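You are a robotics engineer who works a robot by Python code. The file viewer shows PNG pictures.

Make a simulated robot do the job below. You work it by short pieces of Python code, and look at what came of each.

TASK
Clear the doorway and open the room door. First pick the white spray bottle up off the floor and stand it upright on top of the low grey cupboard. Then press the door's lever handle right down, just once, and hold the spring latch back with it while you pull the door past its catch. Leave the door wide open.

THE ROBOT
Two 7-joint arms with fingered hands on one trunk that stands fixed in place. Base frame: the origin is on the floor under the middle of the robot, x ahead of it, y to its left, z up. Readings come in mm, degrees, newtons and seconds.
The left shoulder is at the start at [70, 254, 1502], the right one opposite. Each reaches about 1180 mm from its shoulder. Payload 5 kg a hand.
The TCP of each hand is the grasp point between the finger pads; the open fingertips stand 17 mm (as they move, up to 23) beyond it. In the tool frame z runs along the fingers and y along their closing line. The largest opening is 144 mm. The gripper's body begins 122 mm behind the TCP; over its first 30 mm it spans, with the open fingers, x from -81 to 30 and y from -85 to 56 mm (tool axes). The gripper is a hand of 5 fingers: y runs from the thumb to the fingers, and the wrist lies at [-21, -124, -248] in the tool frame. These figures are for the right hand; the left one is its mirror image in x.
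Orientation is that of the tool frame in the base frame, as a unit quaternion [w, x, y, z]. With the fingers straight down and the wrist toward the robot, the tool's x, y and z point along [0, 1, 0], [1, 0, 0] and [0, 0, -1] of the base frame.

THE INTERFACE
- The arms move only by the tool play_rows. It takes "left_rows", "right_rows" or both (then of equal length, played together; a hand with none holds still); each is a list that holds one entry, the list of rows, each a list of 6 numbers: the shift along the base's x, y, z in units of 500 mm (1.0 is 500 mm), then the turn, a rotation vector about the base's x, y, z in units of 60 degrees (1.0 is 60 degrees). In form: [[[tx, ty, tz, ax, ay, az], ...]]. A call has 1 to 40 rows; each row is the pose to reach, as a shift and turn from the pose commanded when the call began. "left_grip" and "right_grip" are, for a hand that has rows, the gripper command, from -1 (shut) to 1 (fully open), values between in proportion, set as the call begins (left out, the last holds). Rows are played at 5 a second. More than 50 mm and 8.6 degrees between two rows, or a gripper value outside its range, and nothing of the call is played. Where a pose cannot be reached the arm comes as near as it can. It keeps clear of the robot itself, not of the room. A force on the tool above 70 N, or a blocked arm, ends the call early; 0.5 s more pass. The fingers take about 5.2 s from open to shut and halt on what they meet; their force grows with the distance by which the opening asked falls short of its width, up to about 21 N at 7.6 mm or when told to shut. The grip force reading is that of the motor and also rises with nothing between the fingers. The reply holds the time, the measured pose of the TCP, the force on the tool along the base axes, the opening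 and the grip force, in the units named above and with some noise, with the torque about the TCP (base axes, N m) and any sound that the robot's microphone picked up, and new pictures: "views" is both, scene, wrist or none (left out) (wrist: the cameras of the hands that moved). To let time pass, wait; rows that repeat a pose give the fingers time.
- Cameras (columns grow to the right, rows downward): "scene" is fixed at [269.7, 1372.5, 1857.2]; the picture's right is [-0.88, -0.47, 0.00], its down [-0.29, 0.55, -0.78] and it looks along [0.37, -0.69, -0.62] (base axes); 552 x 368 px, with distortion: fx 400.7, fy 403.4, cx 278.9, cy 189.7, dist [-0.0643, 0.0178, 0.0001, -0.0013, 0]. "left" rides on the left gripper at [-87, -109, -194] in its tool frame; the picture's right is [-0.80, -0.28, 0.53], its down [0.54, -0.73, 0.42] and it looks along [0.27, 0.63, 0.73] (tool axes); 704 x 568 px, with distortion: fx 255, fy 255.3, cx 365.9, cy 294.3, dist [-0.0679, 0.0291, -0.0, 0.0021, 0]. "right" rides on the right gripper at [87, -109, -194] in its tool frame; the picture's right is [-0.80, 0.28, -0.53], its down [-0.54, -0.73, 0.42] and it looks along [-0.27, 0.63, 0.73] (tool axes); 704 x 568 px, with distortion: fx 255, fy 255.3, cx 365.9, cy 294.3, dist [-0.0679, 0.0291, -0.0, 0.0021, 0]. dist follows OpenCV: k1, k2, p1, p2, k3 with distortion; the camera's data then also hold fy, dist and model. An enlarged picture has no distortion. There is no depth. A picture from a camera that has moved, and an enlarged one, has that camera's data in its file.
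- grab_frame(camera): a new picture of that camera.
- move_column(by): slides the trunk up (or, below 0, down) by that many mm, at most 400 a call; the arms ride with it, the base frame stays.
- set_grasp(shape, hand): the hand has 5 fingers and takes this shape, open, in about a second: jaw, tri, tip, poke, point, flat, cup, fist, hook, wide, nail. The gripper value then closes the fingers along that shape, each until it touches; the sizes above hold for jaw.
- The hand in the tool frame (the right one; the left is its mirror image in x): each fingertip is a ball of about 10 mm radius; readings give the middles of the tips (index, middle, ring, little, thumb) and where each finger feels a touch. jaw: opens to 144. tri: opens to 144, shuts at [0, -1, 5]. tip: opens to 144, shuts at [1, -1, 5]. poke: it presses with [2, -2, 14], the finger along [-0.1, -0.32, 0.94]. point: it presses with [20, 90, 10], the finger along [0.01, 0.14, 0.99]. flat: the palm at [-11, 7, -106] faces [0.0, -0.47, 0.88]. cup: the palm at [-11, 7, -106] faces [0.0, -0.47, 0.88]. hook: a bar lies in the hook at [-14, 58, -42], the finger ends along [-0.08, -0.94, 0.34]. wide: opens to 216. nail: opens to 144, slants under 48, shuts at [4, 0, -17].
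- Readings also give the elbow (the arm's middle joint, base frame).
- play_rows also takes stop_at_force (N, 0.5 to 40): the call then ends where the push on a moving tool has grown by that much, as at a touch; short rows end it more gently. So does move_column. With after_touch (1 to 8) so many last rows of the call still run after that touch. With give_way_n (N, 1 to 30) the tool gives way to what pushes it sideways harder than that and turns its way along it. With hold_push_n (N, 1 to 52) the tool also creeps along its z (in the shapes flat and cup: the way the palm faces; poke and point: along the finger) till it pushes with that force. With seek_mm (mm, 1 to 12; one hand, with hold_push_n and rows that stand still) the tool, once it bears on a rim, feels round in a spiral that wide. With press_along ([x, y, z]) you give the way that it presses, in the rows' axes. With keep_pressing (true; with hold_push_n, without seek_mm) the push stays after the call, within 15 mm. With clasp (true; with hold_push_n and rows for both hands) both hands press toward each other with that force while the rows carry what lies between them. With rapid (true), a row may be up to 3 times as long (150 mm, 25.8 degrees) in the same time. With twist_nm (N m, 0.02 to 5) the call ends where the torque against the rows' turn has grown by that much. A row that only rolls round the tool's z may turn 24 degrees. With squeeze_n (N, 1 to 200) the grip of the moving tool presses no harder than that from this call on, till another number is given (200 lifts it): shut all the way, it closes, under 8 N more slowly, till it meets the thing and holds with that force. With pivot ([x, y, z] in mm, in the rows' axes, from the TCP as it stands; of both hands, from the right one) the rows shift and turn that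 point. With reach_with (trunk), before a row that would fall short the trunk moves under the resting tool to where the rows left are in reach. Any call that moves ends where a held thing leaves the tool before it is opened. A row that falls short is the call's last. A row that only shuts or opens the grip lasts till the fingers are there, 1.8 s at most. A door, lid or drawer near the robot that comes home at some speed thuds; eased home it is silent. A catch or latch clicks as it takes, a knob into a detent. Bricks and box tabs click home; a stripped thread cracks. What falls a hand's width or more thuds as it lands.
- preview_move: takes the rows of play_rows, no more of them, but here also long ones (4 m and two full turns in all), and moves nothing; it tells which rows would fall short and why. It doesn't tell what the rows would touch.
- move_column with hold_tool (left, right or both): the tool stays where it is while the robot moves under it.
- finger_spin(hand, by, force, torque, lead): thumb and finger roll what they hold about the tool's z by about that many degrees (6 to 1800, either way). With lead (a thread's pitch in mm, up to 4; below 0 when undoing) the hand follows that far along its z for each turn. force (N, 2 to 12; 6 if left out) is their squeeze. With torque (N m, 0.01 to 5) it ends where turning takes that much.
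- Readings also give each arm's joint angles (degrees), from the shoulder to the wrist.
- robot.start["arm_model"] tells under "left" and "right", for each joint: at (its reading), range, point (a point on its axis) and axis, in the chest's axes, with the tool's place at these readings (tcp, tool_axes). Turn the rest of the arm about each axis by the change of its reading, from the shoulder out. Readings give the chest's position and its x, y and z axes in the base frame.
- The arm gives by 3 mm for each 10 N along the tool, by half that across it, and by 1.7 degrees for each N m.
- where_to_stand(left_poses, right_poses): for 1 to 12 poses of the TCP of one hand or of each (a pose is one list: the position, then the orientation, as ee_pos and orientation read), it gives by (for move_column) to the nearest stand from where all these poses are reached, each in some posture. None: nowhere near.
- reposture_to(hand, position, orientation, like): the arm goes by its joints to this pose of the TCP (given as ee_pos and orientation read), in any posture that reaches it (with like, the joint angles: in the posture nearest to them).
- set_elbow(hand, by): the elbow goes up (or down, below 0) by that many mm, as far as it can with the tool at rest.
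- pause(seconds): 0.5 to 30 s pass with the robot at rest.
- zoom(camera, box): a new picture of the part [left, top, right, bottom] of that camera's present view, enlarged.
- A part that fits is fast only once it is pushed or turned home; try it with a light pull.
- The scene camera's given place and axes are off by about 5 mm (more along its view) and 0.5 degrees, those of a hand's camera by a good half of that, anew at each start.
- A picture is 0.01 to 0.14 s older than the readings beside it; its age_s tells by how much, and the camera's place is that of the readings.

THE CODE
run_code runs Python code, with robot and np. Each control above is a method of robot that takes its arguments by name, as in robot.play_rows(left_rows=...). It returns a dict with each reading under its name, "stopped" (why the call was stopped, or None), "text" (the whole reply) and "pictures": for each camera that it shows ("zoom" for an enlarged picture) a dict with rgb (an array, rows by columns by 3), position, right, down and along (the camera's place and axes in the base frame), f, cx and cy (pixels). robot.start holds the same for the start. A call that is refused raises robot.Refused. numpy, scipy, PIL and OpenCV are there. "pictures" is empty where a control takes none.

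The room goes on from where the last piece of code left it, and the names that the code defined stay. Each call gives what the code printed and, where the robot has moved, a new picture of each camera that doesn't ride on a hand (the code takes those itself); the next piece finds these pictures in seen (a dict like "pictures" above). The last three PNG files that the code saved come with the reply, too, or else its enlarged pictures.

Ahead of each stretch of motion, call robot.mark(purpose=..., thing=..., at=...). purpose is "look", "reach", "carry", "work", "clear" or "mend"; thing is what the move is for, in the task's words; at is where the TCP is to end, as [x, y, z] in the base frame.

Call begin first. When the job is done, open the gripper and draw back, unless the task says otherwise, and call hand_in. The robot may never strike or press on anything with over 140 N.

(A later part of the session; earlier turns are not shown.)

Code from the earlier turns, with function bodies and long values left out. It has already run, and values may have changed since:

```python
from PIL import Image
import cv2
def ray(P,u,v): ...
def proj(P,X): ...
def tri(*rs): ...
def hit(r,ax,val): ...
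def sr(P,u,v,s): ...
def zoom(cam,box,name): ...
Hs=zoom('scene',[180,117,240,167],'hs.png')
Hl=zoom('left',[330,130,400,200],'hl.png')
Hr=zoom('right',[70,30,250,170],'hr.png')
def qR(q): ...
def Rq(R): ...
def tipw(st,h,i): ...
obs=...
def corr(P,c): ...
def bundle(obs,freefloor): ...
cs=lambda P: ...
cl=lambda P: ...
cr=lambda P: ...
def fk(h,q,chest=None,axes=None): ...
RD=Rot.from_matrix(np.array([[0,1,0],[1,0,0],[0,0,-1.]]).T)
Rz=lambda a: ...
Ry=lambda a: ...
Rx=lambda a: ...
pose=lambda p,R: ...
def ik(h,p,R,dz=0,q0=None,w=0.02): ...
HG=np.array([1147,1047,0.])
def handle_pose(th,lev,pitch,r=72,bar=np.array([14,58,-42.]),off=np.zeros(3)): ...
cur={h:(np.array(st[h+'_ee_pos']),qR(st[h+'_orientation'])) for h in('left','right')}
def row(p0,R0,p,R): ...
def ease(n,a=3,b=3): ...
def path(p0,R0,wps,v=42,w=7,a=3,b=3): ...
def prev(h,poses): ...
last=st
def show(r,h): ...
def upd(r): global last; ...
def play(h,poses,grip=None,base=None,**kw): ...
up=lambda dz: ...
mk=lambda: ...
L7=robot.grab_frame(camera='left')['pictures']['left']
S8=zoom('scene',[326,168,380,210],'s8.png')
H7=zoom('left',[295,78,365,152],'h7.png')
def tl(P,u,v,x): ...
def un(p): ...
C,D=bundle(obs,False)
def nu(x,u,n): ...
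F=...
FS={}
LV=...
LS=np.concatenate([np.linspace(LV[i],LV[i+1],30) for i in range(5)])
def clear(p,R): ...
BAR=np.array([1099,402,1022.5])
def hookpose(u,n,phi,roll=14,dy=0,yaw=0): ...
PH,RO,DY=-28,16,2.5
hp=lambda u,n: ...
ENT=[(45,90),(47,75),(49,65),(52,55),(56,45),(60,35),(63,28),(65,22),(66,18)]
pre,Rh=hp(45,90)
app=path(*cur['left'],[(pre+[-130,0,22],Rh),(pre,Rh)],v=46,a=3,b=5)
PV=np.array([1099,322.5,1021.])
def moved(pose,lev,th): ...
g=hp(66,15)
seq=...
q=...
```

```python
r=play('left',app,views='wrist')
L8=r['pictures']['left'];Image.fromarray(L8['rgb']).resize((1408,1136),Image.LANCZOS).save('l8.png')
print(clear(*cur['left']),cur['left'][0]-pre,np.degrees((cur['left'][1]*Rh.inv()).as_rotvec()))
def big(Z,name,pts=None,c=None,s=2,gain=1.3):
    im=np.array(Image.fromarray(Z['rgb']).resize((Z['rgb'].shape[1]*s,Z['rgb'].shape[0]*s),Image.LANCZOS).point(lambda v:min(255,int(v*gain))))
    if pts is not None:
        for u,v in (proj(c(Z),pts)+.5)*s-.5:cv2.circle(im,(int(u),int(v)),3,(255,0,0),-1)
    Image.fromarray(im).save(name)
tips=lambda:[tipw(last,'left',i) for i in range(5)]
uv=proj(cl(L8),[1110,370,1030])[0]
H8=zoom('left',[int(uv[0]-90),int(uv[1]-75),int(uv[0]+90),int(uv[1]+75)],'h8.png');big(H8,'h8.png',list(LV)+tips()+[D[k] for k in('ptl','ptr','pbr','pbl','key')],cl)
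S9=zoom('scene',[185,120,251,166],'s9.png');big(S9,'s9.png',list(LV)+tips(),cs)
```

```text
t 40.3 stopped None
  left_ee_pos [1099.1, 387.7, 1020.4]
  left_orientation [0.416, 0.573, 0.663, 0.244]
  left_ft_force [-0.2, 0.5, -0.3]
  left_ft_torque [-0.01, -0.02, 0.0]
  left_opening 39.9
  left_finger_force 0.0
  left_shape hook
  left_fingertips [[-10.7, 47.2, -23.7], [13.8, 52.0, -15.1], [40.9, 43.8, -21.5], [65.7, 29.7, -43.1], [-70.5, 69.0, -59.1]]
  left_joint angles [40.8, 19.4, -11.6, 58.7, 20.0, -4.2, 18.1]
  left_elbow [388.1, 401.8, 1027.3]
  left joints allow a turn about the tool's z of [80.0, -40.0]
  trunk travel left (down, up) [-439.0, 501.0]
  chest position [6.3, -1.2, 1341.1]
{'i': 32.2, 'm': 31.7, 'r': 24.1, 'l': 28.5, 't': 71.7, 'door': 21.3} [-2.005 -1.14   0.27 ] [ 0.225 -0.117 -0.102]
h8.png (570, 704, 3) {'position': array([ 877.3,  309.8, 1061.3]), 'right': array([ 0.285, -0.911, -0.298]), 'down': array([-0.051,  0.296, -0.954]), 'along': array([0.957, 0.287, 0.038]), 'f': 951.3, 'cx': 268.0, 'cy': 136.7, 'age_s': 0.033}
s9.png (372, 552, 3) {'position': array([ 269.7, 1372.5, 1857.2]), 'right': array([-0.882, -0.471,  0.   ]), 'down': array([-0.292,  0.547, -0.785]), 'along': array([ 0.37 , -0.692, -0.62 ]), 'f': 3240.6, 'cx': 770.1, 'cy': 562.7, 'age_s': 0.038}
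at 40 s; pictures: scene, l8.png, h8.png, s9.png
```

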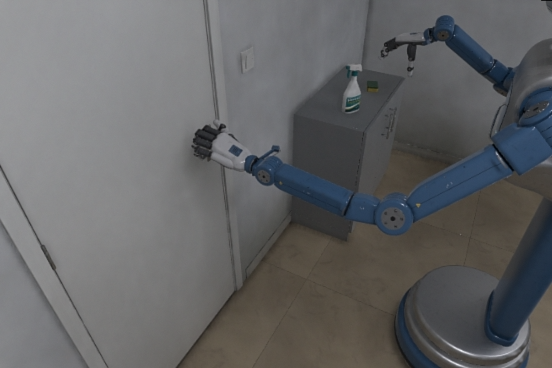

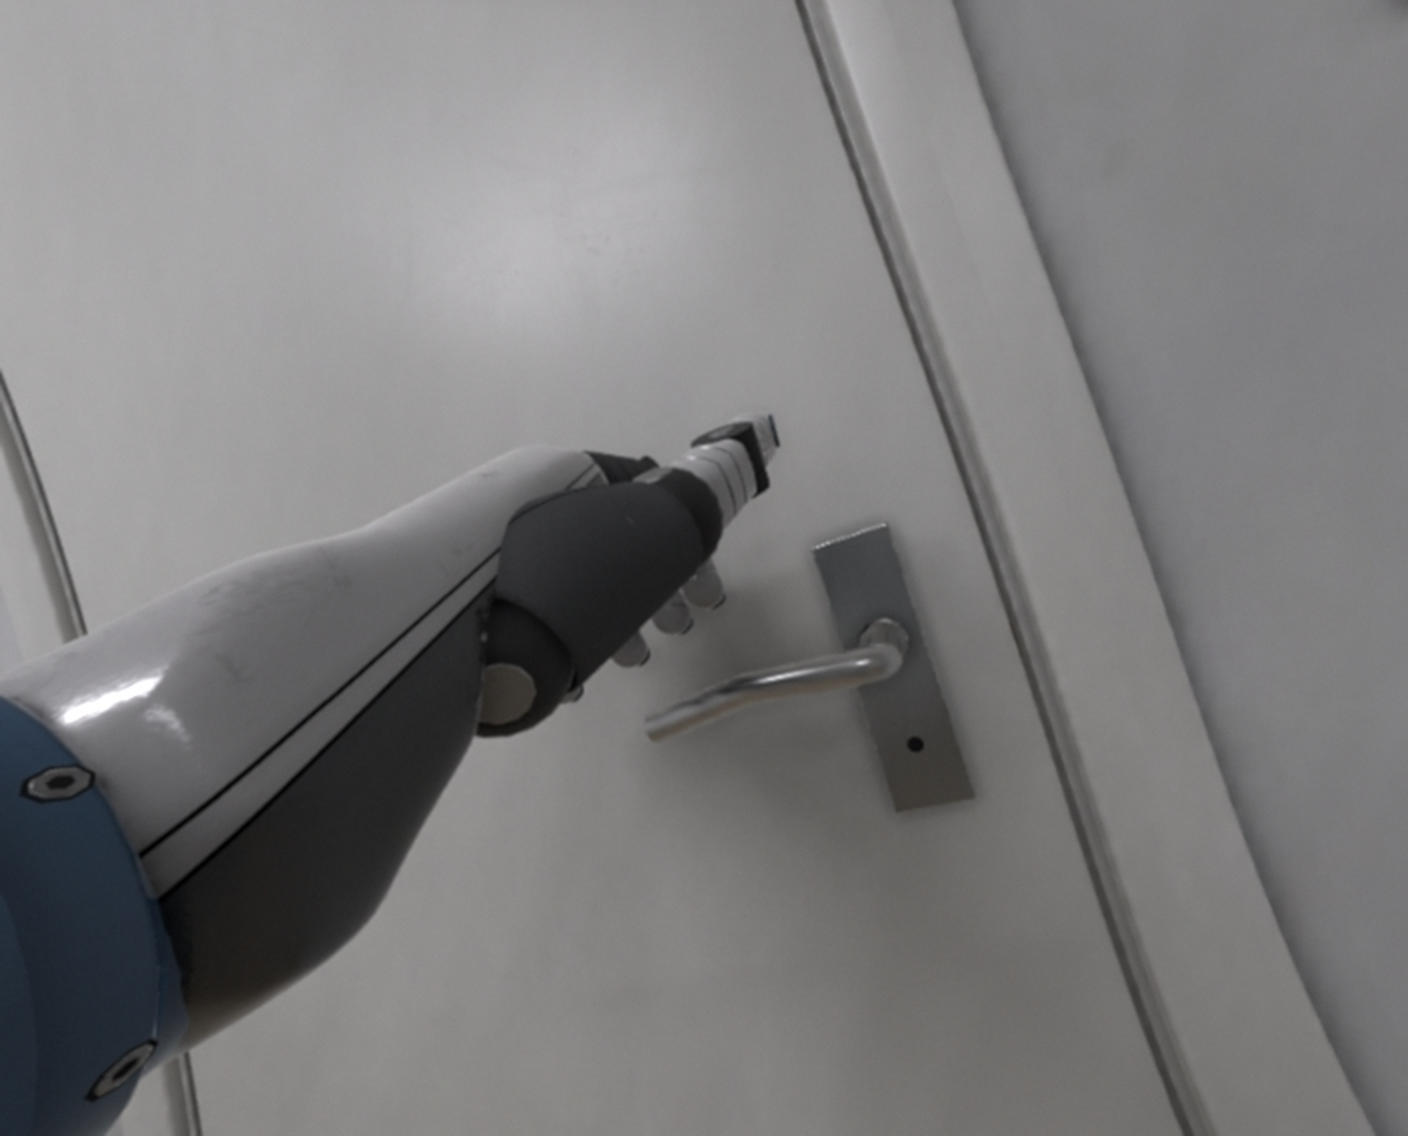

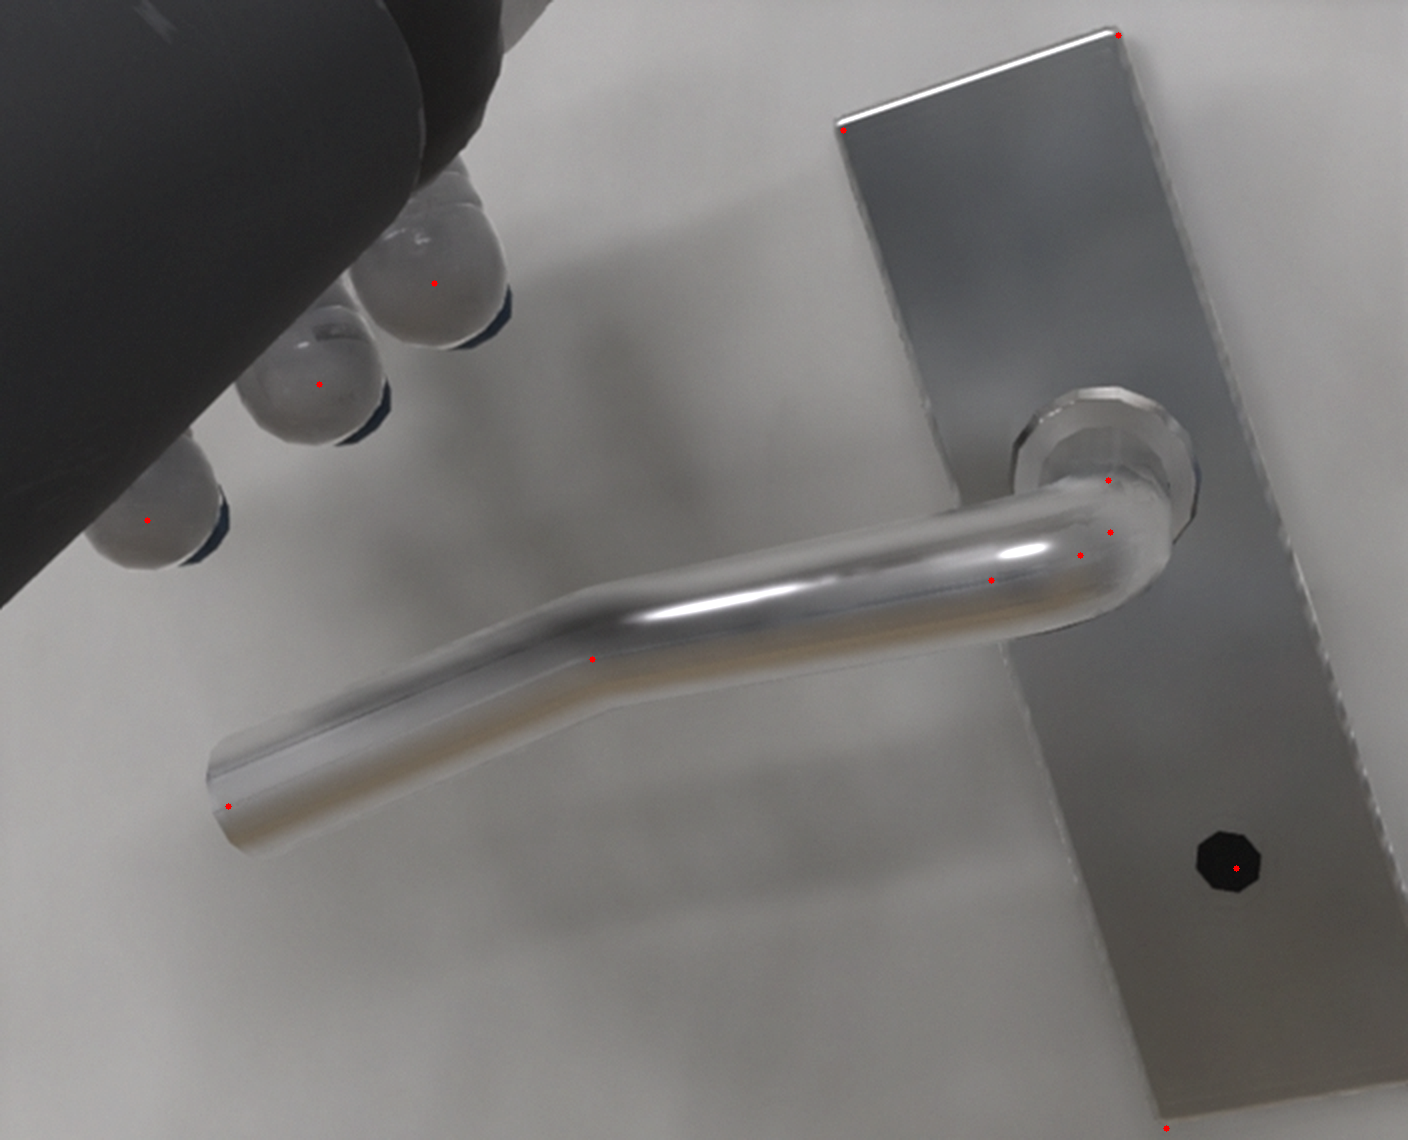

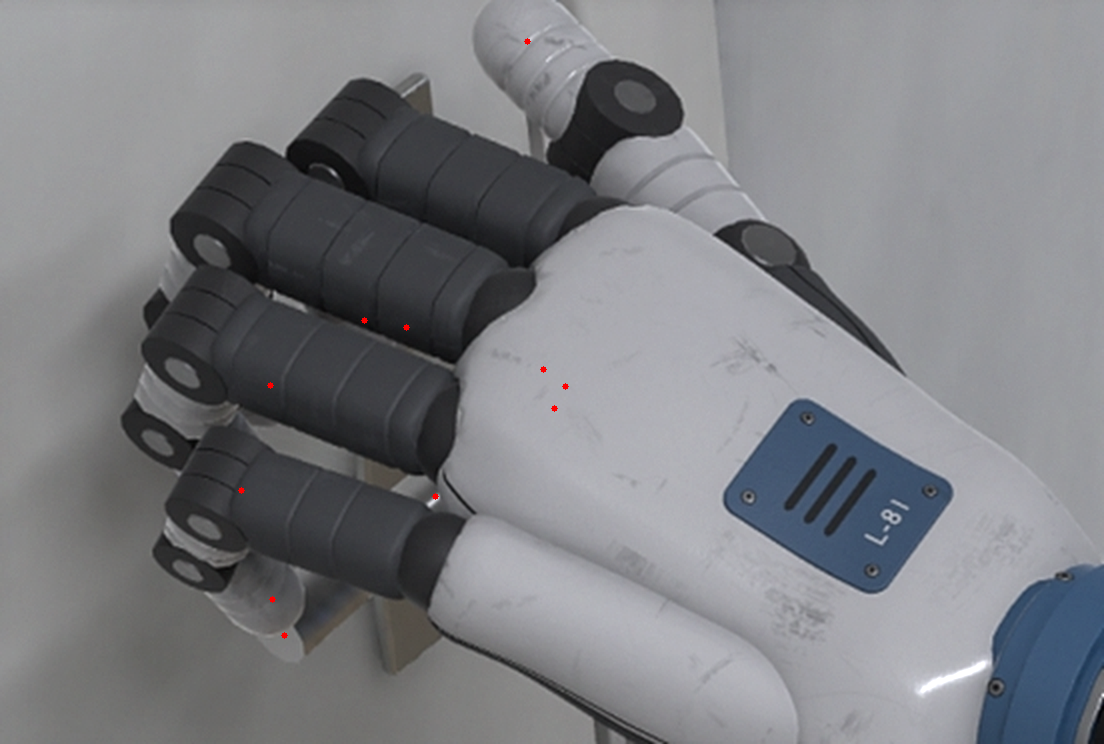

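```python
def setF(tips_):
    for k,t in zip('imrlt',tips_):
        a=np.array([np.r_[nu(*p[:3]),p[3]] for p in F[k]])
        d=np.array(t)-a[3,:3]
        for i,w in enumerate((0,.2,.6,1)):a[i,:3]+=w*d
        FS[k]=np.concatenate([np.linspace(a[i],a[i+1],25) for i in range(3)])
setF(last['left_fingertips'])
pL,RL=cur['left']
for n,u,v,x in [('l tip',265,597,66),('l DIP',186,569,75),('l PIP',204,526,75),('r PIP',181,372,50),('r DIP',155,441,50),('m PIP',210,250,25),('i PIP',325,177,0)]:
    t=tl(cs(S9),u/2,v/2,x);print(n,un(t).round(1))
for phi in(-28,-38):
  for n in (75,65,55,45,35,28,22):
    def sc(u):
        c=clear(*hookpose(u,n,phi,RO,DY));return min(c['i'],c['m'],c['r'],c['door'])
    best=max((sc(u),u) for u in range(30,90))
    print(n,phi,best,clear(*hookpose(best[1],n,phi,RO,DY)))
```

```text
l tip [66.  51.2 45.3]
l DIP [75.  66.8 37.2]
l PIP [75.  65.2 15.5]
r PIP [50.  88.6  9.4]
r DIP [50.  90.9 42.8]
m PIP [25.  99.   2.2]
i PIP [ 0.  87.6 -8.2]
75 -28 (12.0, 42) {'i': 23.6, 'm': 24.6, 'r': 12.0, 'l': 17.0, 't': 55.9, 'door': 12.1}
65 -28 (7.6, 43) {'i': 18.0, 'm': 21.0, 'r': 7.6, 'l': 11.4, 't': 46.5, 'door': 8.3}
55 -28 (5.4, 45) {'i': 13.5, 'm': 18.7, 'r': 5.6, 'l': 8.4, 't': 37.2, 'door': 5.4}
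45 -28 (5.1, 50) {'i': 8.8, 'm': 16.3, 'r': 5.1, 'l': 5.3, 't': 28.2, 'door': 5.1}
35 -28 (6.0, 57) {'i': 6.0, 'm': 15.8, 'r': 6.4, 'l': 4.5, 't': 19.4, 'door': 6.6}
28 -28 (6.0, 61) {'i': 7.3, 'm': 17.4, 'r': 6.0, 'l': 4.1, 't': 13.2, 'door': 6.8}
22 -28 (4.6, 62) {'i': 10.4, 'm': 12.4, 'r': 4.6, 'l': 3.9, 't': 7.6, 'door': 4.9}
75 -38 (17.4, 35) {'i': 29.6, 'm': 31.1, 'r': 18.1, 'l': 18.7, 't': 53.8, 'door': 17.4}
65 -38 (12.8, 37) {'i': 23.8, 'm': 26.9, 'r': 13.1, 'l': 12.5, 't': 44.4, 'door': 12.8}
55 -38 (9.0, 41) {'i': 17.8, 'm': 22.7, 'r': 9.0, 'l': 9.0, 't': 35.2, 'door': 9.8}
45 -38 (7.6, 46) {'i': 13.3, 'm': 20.1, 'r': 7.8, 'l': 6.0, 't': 26.0, 'door': 7.6}
35 -38 (7.7, 54) {'i': 9.5, 'm': 18.1, 'r': 8.0, 'l': 4.5, 't': 17.2, 'door': 7.7}
28 -38 (7.3, 59) {'i': 9.9, 'm': 19.0, 'r': 7.7, 'l': 4.2, 't': 10.9, 'door': 7.3}
22 -38 (5.2, 61) {'i': 11.8, 'm': 12.8, 'r': 5.2, 'l': 4.2, 't': 5.4, 'door': 5.2}
at 40 s; pictures: none, as the robot has not moved
```

```python
ENT=[(41,84,-31),(38,75,-34),(38,65,-37),(41,55,-38),(46,45,-37),(54,36,-35),(59,29,-33),(61,24,-32)]
ps=[hookpose(u,n,ph,RO,DY) for u,n,ph in ENT]
ps=[(p+up(.8),R) for p,R in ps]
for x in ps:print(x[0].round(1),clear(*x))
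r=play('left',ps,stop_at_force=6,views='wrist')
print(clear(*cur['left']),cur['left'][0]-ps[-1][0],np.degrees((cur['left'][1]*ps[-1][1].inv()).as_rotvec()))
def look(n,sbox=[185,125,251,176],pts=None):
    H=zoom('left',[270,170,490,350],f'h{n}.png');big(H,f'h{n}.png',pts,cl)
    S=zoom('scene',sbox,f's{n}.png');big(S,f's{n}.png',pts,cs)
    return H,S
H10,S10=look(10,pts=LV)
```

```text
[1108.   388.  1018.1] {'i': 30.8, 'm': 30.2, 'r': 18.8, 'l': 24.5, 't': 64.6, 'door': 19.0}
[1116.   386.6 1013. ] {'i': 27.8, 'm': 28.9, 'r': 16.2, 'l': 18.2, 't': 55.3, 'door': 15.2}
[1122.7  384.6 1006.2] {'i': 23.5, 'm': 26.5, 'r': 12.8, 'l': 12.4, 't': 45.3, 'door': 12.5}
[1126.9  382.   997.2] {'i': 18.4, 'm': 23.1, 'r': 9.4, 'l': 9.0, 't': 35.8, 'door': 9.8}
[1128.4  378.9  986.2] {'i': 13.6, 'm': 20.3, 'r': 7.9, 'l': 6.0, 't': 26.8, 'door': 6.9}
[1125.5  375.3  973.7] {'i': 8.8, 'm': 17.4, 'r': 7.5, 'l': 4.3, 't': 19.4, 'door': 7.0}
[1123.1  372.7  964.6] {'i': 8.6, 'm': 18.2, 'r': 8.4, 'l': 4.0, 't': 13.6, 'door': 6.6}
[1123.   371.1  959.1] {'i': 10.2, 'm': 15.4, 'r': 6.1, 'l': 3.9, 't': 9.3, 'door': 5.4}
t 44.0 stopped None
  left_ee_pos [1124.0, 371.9, 961.4]
  left_orientation [0.436, 0.554, 0.657, 0.267]
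  left_ft_force [-0.1, 0.1, -0.1]
  left_ft_torque [-0.01, 0.01, -0.01]
  left_opening 39.9
  left_finger_force 0.1
  left_shape hook
  left_fingertips [[-10.7, 47.2, -23.7], [13.8, 52.0, -15.1], [40.9, 43.8, -21.5], [65.7, 29.7, -43.1], [-70.5, 69.0, -59.1]]
  left_joint angles [44.9, 14.8, -13.3, 41.4, 18.2, 12.3, 18.0]
  left_elbow [416.3, 365.6, 1044.5]
  left joints allow a turn about the tool's z of [40.0, -140.0]
  trunk travel left (down, up) [-439.0, 501.0]
  chest position [6.6, -1.4, 1341.1]
{'i': 10.7, 'm': 17.4, 'r': 7.8, 'l': 4.1, 't': 10.3, 'door': 4.7} [1.04  0.778 2.261] [-0.086 -0.117  0.387]
h10.png (570, 704, 3) {'position': array([901.7, 288. , 985.6]), 'right': array([ 0.326, -0.906, -0.27 ]), 'down': array([ 0.006,  0.287, -0.958]), 'along': array([0.945, 0.31 , 0.1  ]), 'f': 790.4, 'cx': 307.8, 'cy': 394.4, 'age_s': 0.031}
s10.png (372, 552, 3) {'position': array([ 269.7, 1372.5, 1857.2]), 'right': array([-0.882, -0.471,  0.   ]), 'down': array([-0.292,  0.547, -0.785]), 'along': array([ 0.37 , -0.692, -0.62 ]), 'f': 2928.9, 'cx': 722.2, 'cy': 471.6, 'age_s': 0.037}
at 44 s; pictures: scene, h10.png, s10.png
```

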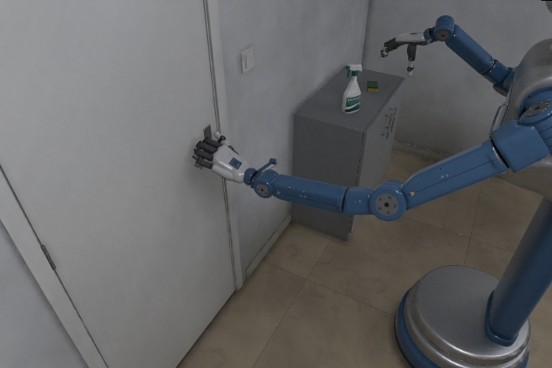

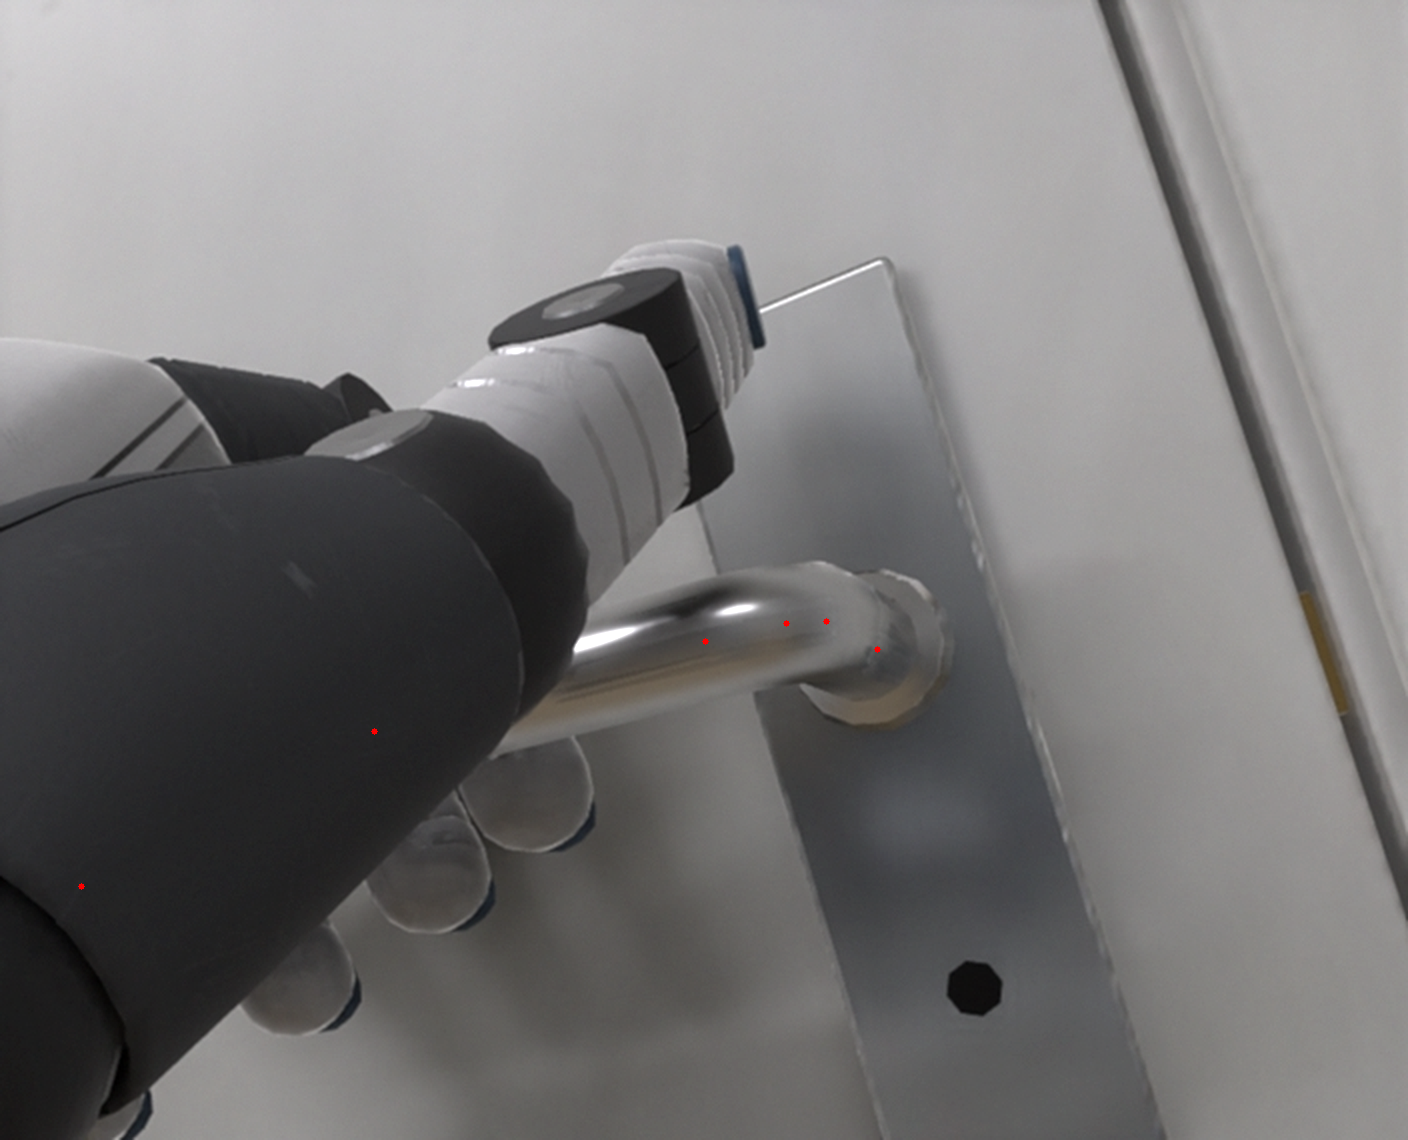

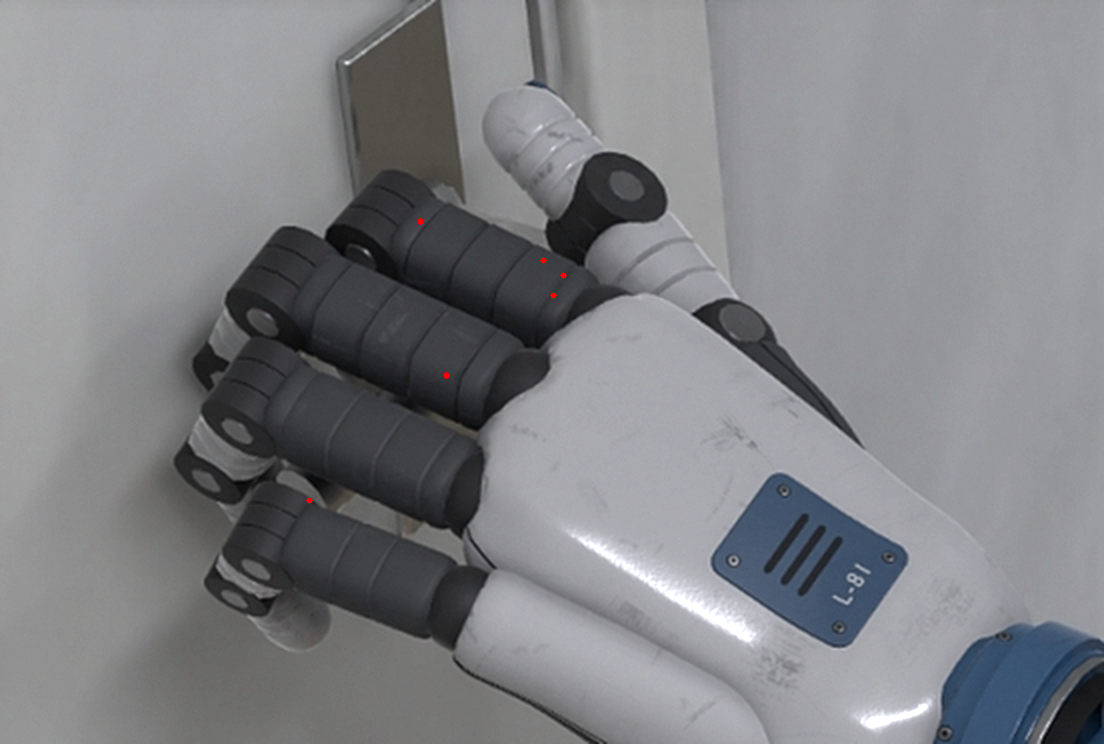

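```python
g0=(cur['left'][0]+[-1.5,-3.2,-4],cur['left'][1])
print(clear(*g0))
robot.mark(purpose='work',thing="door's lever handle",at=moved(g0,45,0)[0].round(0).tolist())
ps=[moved(g0,l,0) for l in(0,2,5,8.5,12,15.5,19,22,24)]
r=play('left',ps,stop_at_force=30,views='wrist')
print(cur['left'][0]-ps[-1][0],np.degrees((cur['left'][1]*ps[-1][1].inv()).as_rotvec()))
LVat=lambda l,t:np.array([moved((p,RD),l,t)[0] for p in LV])
H11,S11=look(11,[185,130,251,181],LVat(21,0))
```

```text
{'i': 9.7, 'm': 13.5, 'r': 4.0, 'l': 1.9, 't': 8.4, 'door': 6.2}
t 46.3 stopped None
  left_ee_pos [1123.5, 339.5, 942.0]
  left_orientation [0.539, 0.458, 0.696, 0.121]
  left_ft_force [1.8, 2.2, 1.9]
  left_ft_torque [0.08, 0.1, -0.15]
  left_opening 39.9
  left_finger_force 0.1
  left_shape hook
  left_fingertips [[-10.7, 47.2, -23.7], [13.8, 52.0, -15.1], [40.0, 45.6, -22.1], [65.7, 29.7, -43.1], [-70.5, 69.0, -59.1]]
  left_touch [None, None, [45.4, 69.2, -58.1], None, None]
  left_joint angles [45.0, 12.0, -12.5, 37.9, 26.4, 13.7, 31.3]
  left_elbow [417.9, 341.9, 1040.8]
  left joints allow a turn about the tool's z of [20.0, -70.0]
  trunk travel left (down, up) [-439.0, 501.0]
  chest position [6.4, -1.3, 1341.1]
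[ 1.     0.663 -2.107] [ 0.302  0.36  -0.836]
h11.png (570, 704, 3) {'position': array([900.1, 275.4, 999.4]), 'right': array([ 0.314, -0.942,  0.116]), 'down': array([-0.002, -0.123, -0.992]), 'along': array([ 0.949,  0.311, -0.04 ]), 'f': 790.4, 'cx': 307.8, 'cy': 394.4, 'age_s': 0.028}
s11.png (372, 552, 3) {'position': array([ 269.7, 1372.5, 1857.2]), 'right': array([-0.882, -0.471,  0.   ]), 'down': array([-0.292,  0.547, -0.785]), 'along': array([ 0.37 , -0.692, -0.62 ]), 'f': 2928.9, 'cx': 722.2, 'cy': 435.2, 'age_s': 0.034}
at 46 s; pictures: scene, h11.png, s11.png
```

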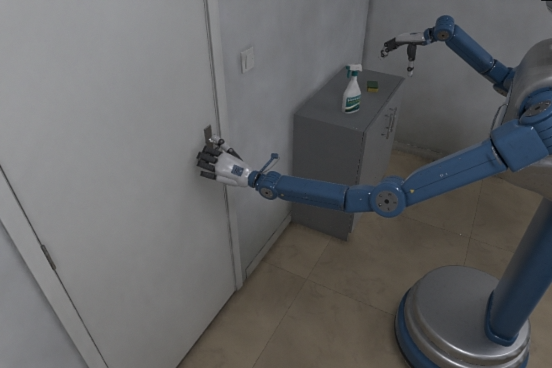

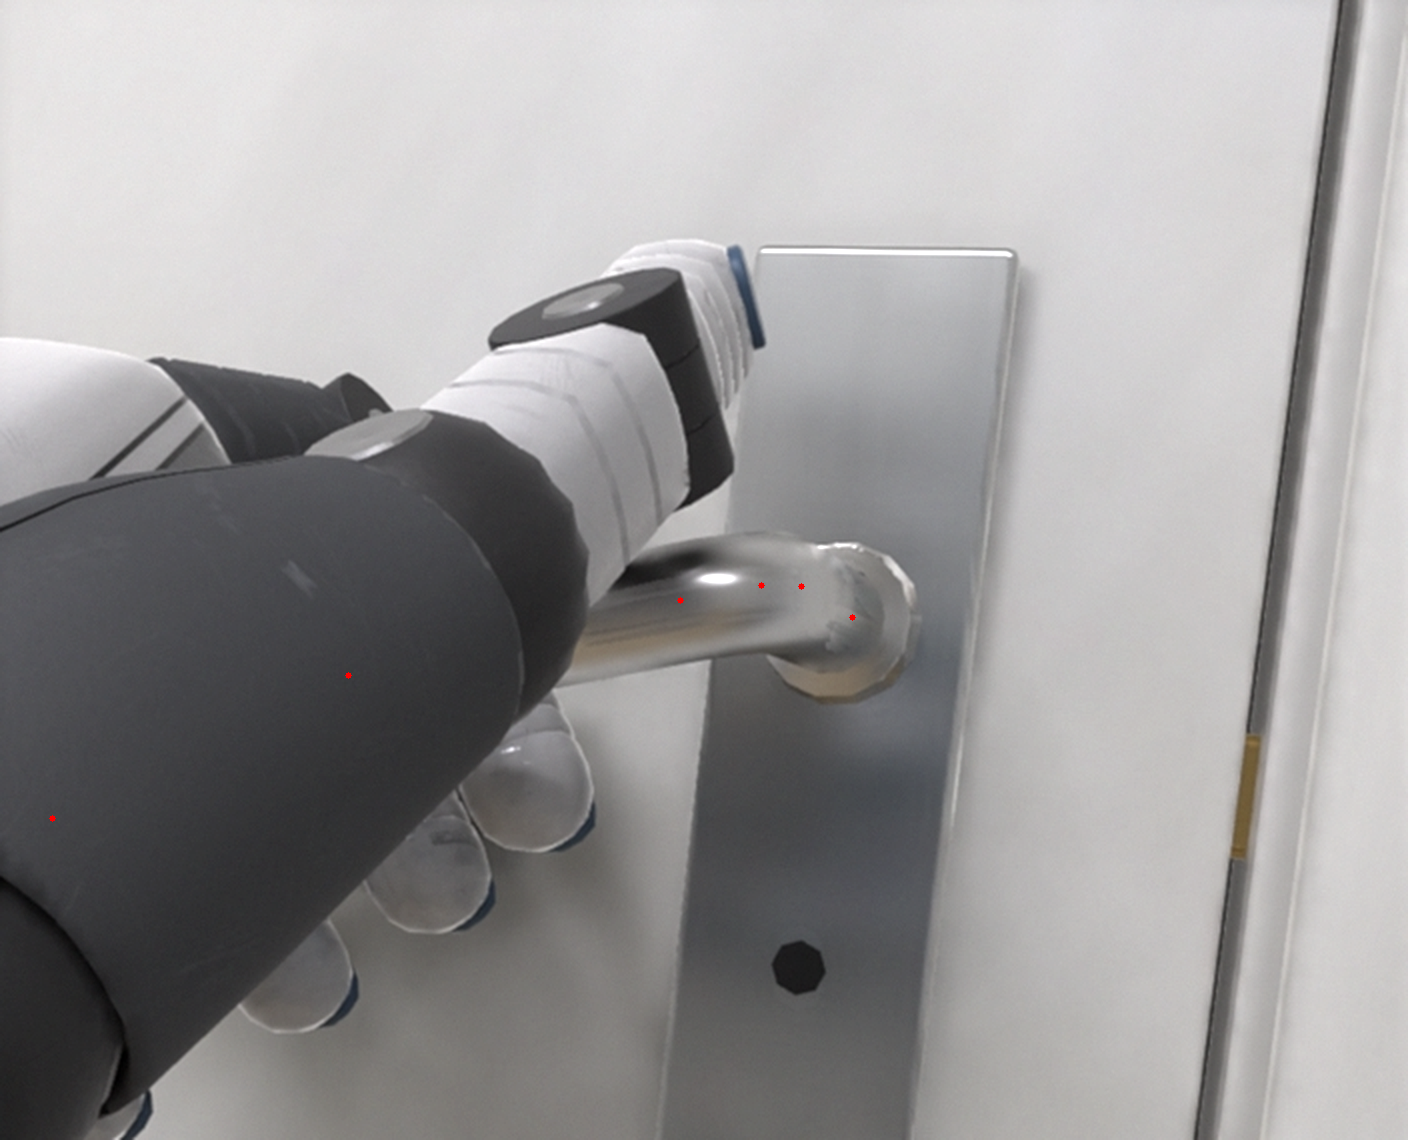

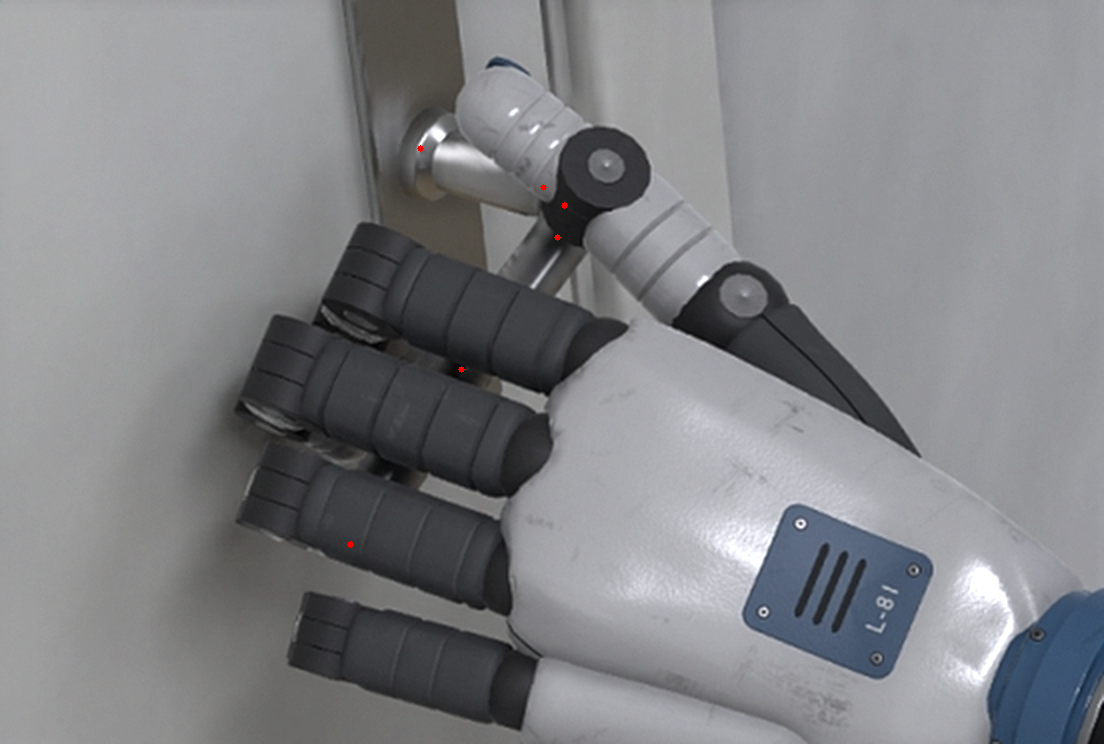

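```python
b=ps[-1]
ps=[moved(g0,l,0) for l in np.arange(26.5,60,2.5)]
r=play('left',ps,base=b,stop_at_force=8,views='wrist')
dR=np.degrees((cur['left'][1]*g0[1].inv()).as_rotvec());print(dR,cur['left'][0]-moved(g0,-dR[0],0)[0])
H12,S12=look(12,[185,133,251,184],LVat(-dR[0]-3,0))
```

```text
t 49.1 stopped stopped in row 11 (left hand): the force on the tool changed by as much as was asked; the commanded pose now lies on the row's line, as far along as the tool got
  left_ee_pos [1124.7, 311.3, 944.9]
  left_orientation [0.621, 0.341, 0.706, -0.017]
  left_ft_force [1.1, 4.7, 1.4]
  left_ft_torque [0.15, 0.01, -0.24]
  left_opening 39.9
  left_finger_force 0.1
  left_shape hook
  left_fingertips [[-10.7, 47.2, -23.7], [14.7, 52.1, -14.6], [39.9, 44.1, -22.4], [65.7, 29.7, -43.1], [-70.5, 69.0, -59.1]]
  left_touch [None, None, [44.6, 68.2, -66.7], None, None]
  left_joint angles [44.8, 8.9, -9.7, 36.9, 34.0, 13.3, 42.4]
  left_elbow [419.4, 322.5, 1036.6]
  left joints allow a turn about the tool's z of [10.0, -10.0]
  trunk travel left (down, up) [-439.0, 501.0]
  chest position [6.5, -1.3, 1341.0]
  stopped in row 11 (left hand) the force on the tool changed by as much as was asked; the commanded pose now lies on the row's line, as far along as the tool got
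[-46.521   0.033  -0.722] [2.2   3.16  1.186]
h12.png (570, 704, 3) {'position': array([ 902.5,  274.7, 1022.6]), 'right': array([ 0.318, -0.823,  0.47 ]), 'down': array([ 0.001, -0.496, -0.868]), 'along': array([ 0.948,  0.277, -0.157]), 'f': 790.4, 'cx': 307.8, 'cy': 394.4, 'age_s': 0.032}
s12.png (372, 552, 3) {'position': array([ 269.7, 1372.5, 1857.2]), 'right': array([-0.882, -0.471,  0.   ]), 'down': array([-0.292,  0.547, -0.785]), 'along': array([ 0.37 , -0.692, -0.62 ]), 'f': 2928.9, 'cx': 722.2, 'cy': 413.6, 'age_s': 0.038}
at 49 s; pictures: scene, h12.png, s12.png
```

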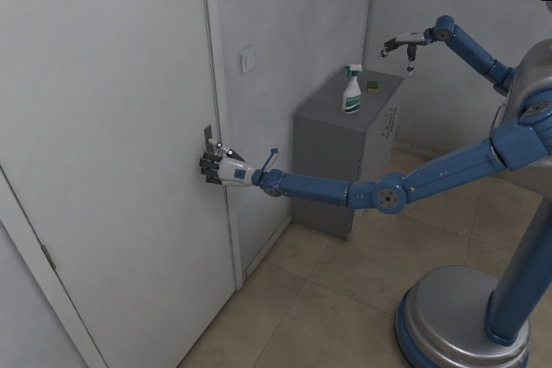

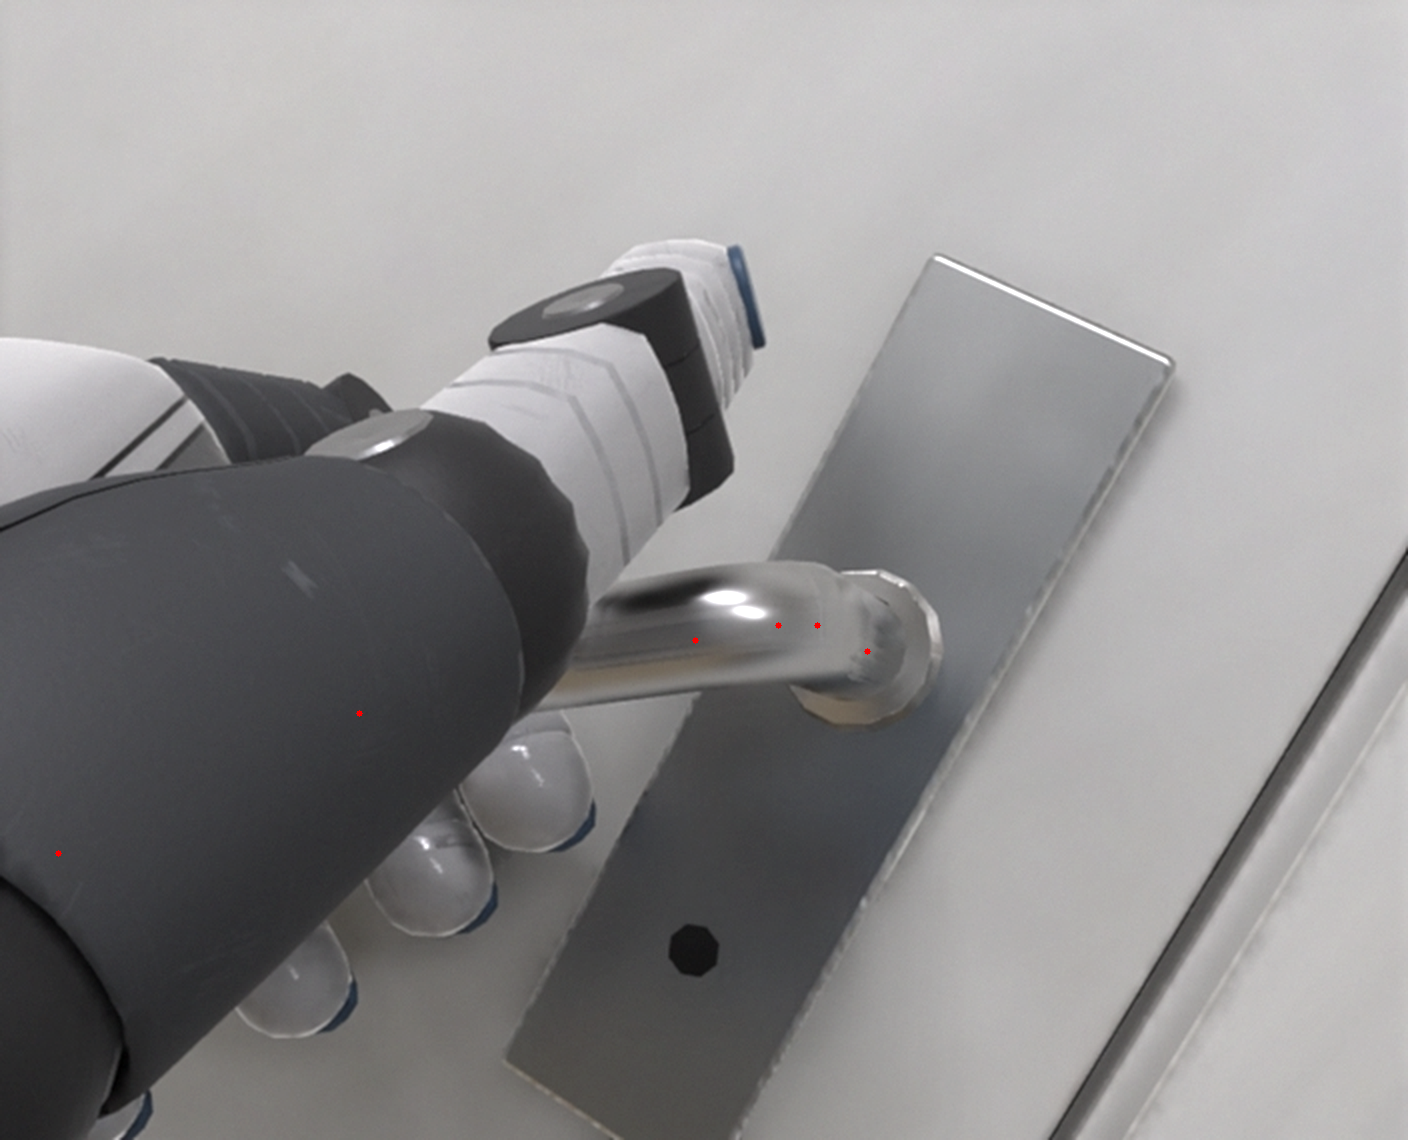

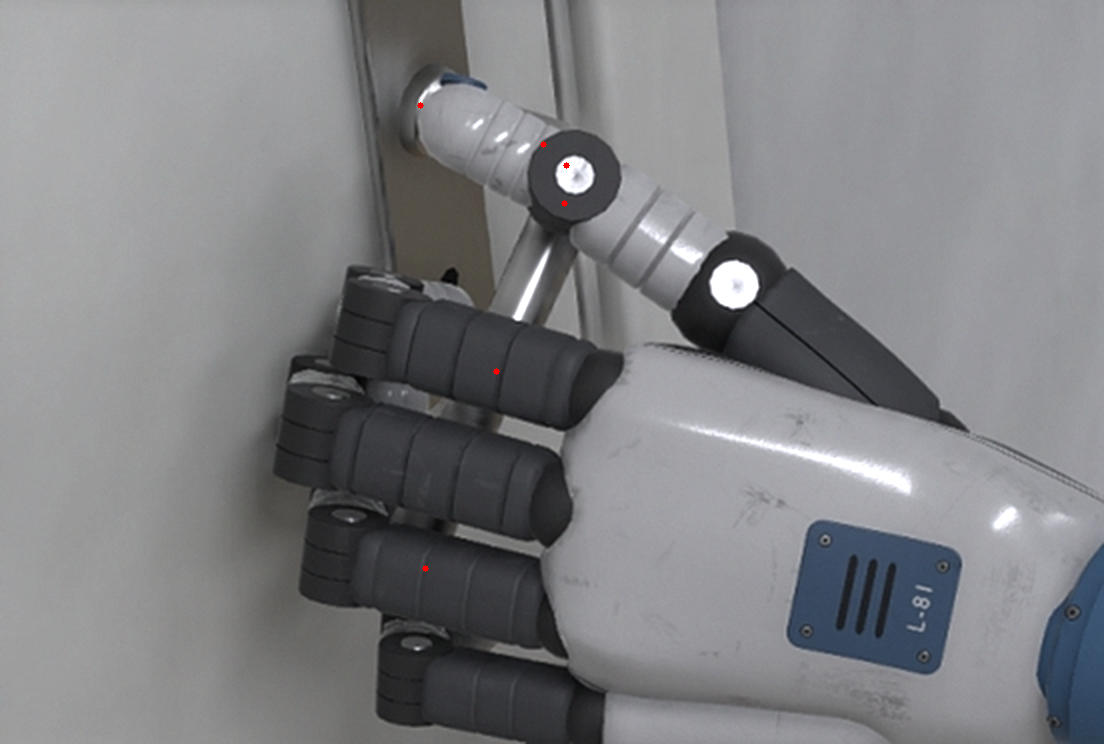

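```python
g1=cur['left']
ps=[moved(g1,l,0) for l in(1.2,2.3)]
r=play('left',ps,views='wrist')
dR=np.degrees((cur['left'][1]*g0[1].inv()).as_rotvec());print(dR,cur['left'][0]-moved(g0,-dR[0],0)[0])
H13,S13=look(13,[185,133,251,184],LVat(42,0))
```

```text
t 50.0 stopped None
  left_ee_pos [1123.0, 311.6, 946.2]
  left_orientation [0.626, 0.33, 0.706, -0.028]
  left_ft_force [0.3, 7.4, 4.2]
  left_ft_torque [0.48, 0.09, -0.14]
  left_opening 39.9
  left_finger_force 0.0
  left_shape hook
  left_fingertips [[-10.7, 47.2, -23.7], [14.1, 51.9, -15.2], [40.2, 44.8, -21.7], [65.7, 29.7, -43.1], [-70.5, 69.0, -59.1]]
  left_touch [None, None, [44.4, 69.2, -68.1], None, None]
  left_joint angles [44.6, 8.7, -9.2, 37.4, 34.6, 12.8, 43.0]
  left_elbow [418.8, 319.4, 1036.8]
  left joints allow a turn about the tool's z of [10.0, -10.0]
  trunk travel left (down, up) [-439.0, 501.0]
  chest position [5.9, -1.0, 1341.1]
[-48.389   0.018  -0.595] [0.5   5.972 1.977]
h13.png (570, 704, 3) {'position': array([ 900.6,  276. , 1026.3]), 'right': array([ 0.317, -0.808,  0.497]), 'down': array([ 0.003, -0.523, -0.852]), 'along': array([ 0.949,  0.271, -0.164]), 'f': 790.4, 'cx': 307.8, 'cy': 394.4, 'age_s': 0.033}
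s13.png (372, 552, 3) {'position': array([ 269.7, 1372.5, 1857.2]), 'right': array([-0.882, -0.471,  0.   ]), 'down': array([-0.292,  0.547, -0.785]), 'along': array([ 0.37 , -0.692, -0.62 ]), 'f': 2928.9, 'cx': 722.2, 'cy': 413.6, 'age_s': 0.039}
at 50 s; pictures: scene, h13.png, s13.png
```

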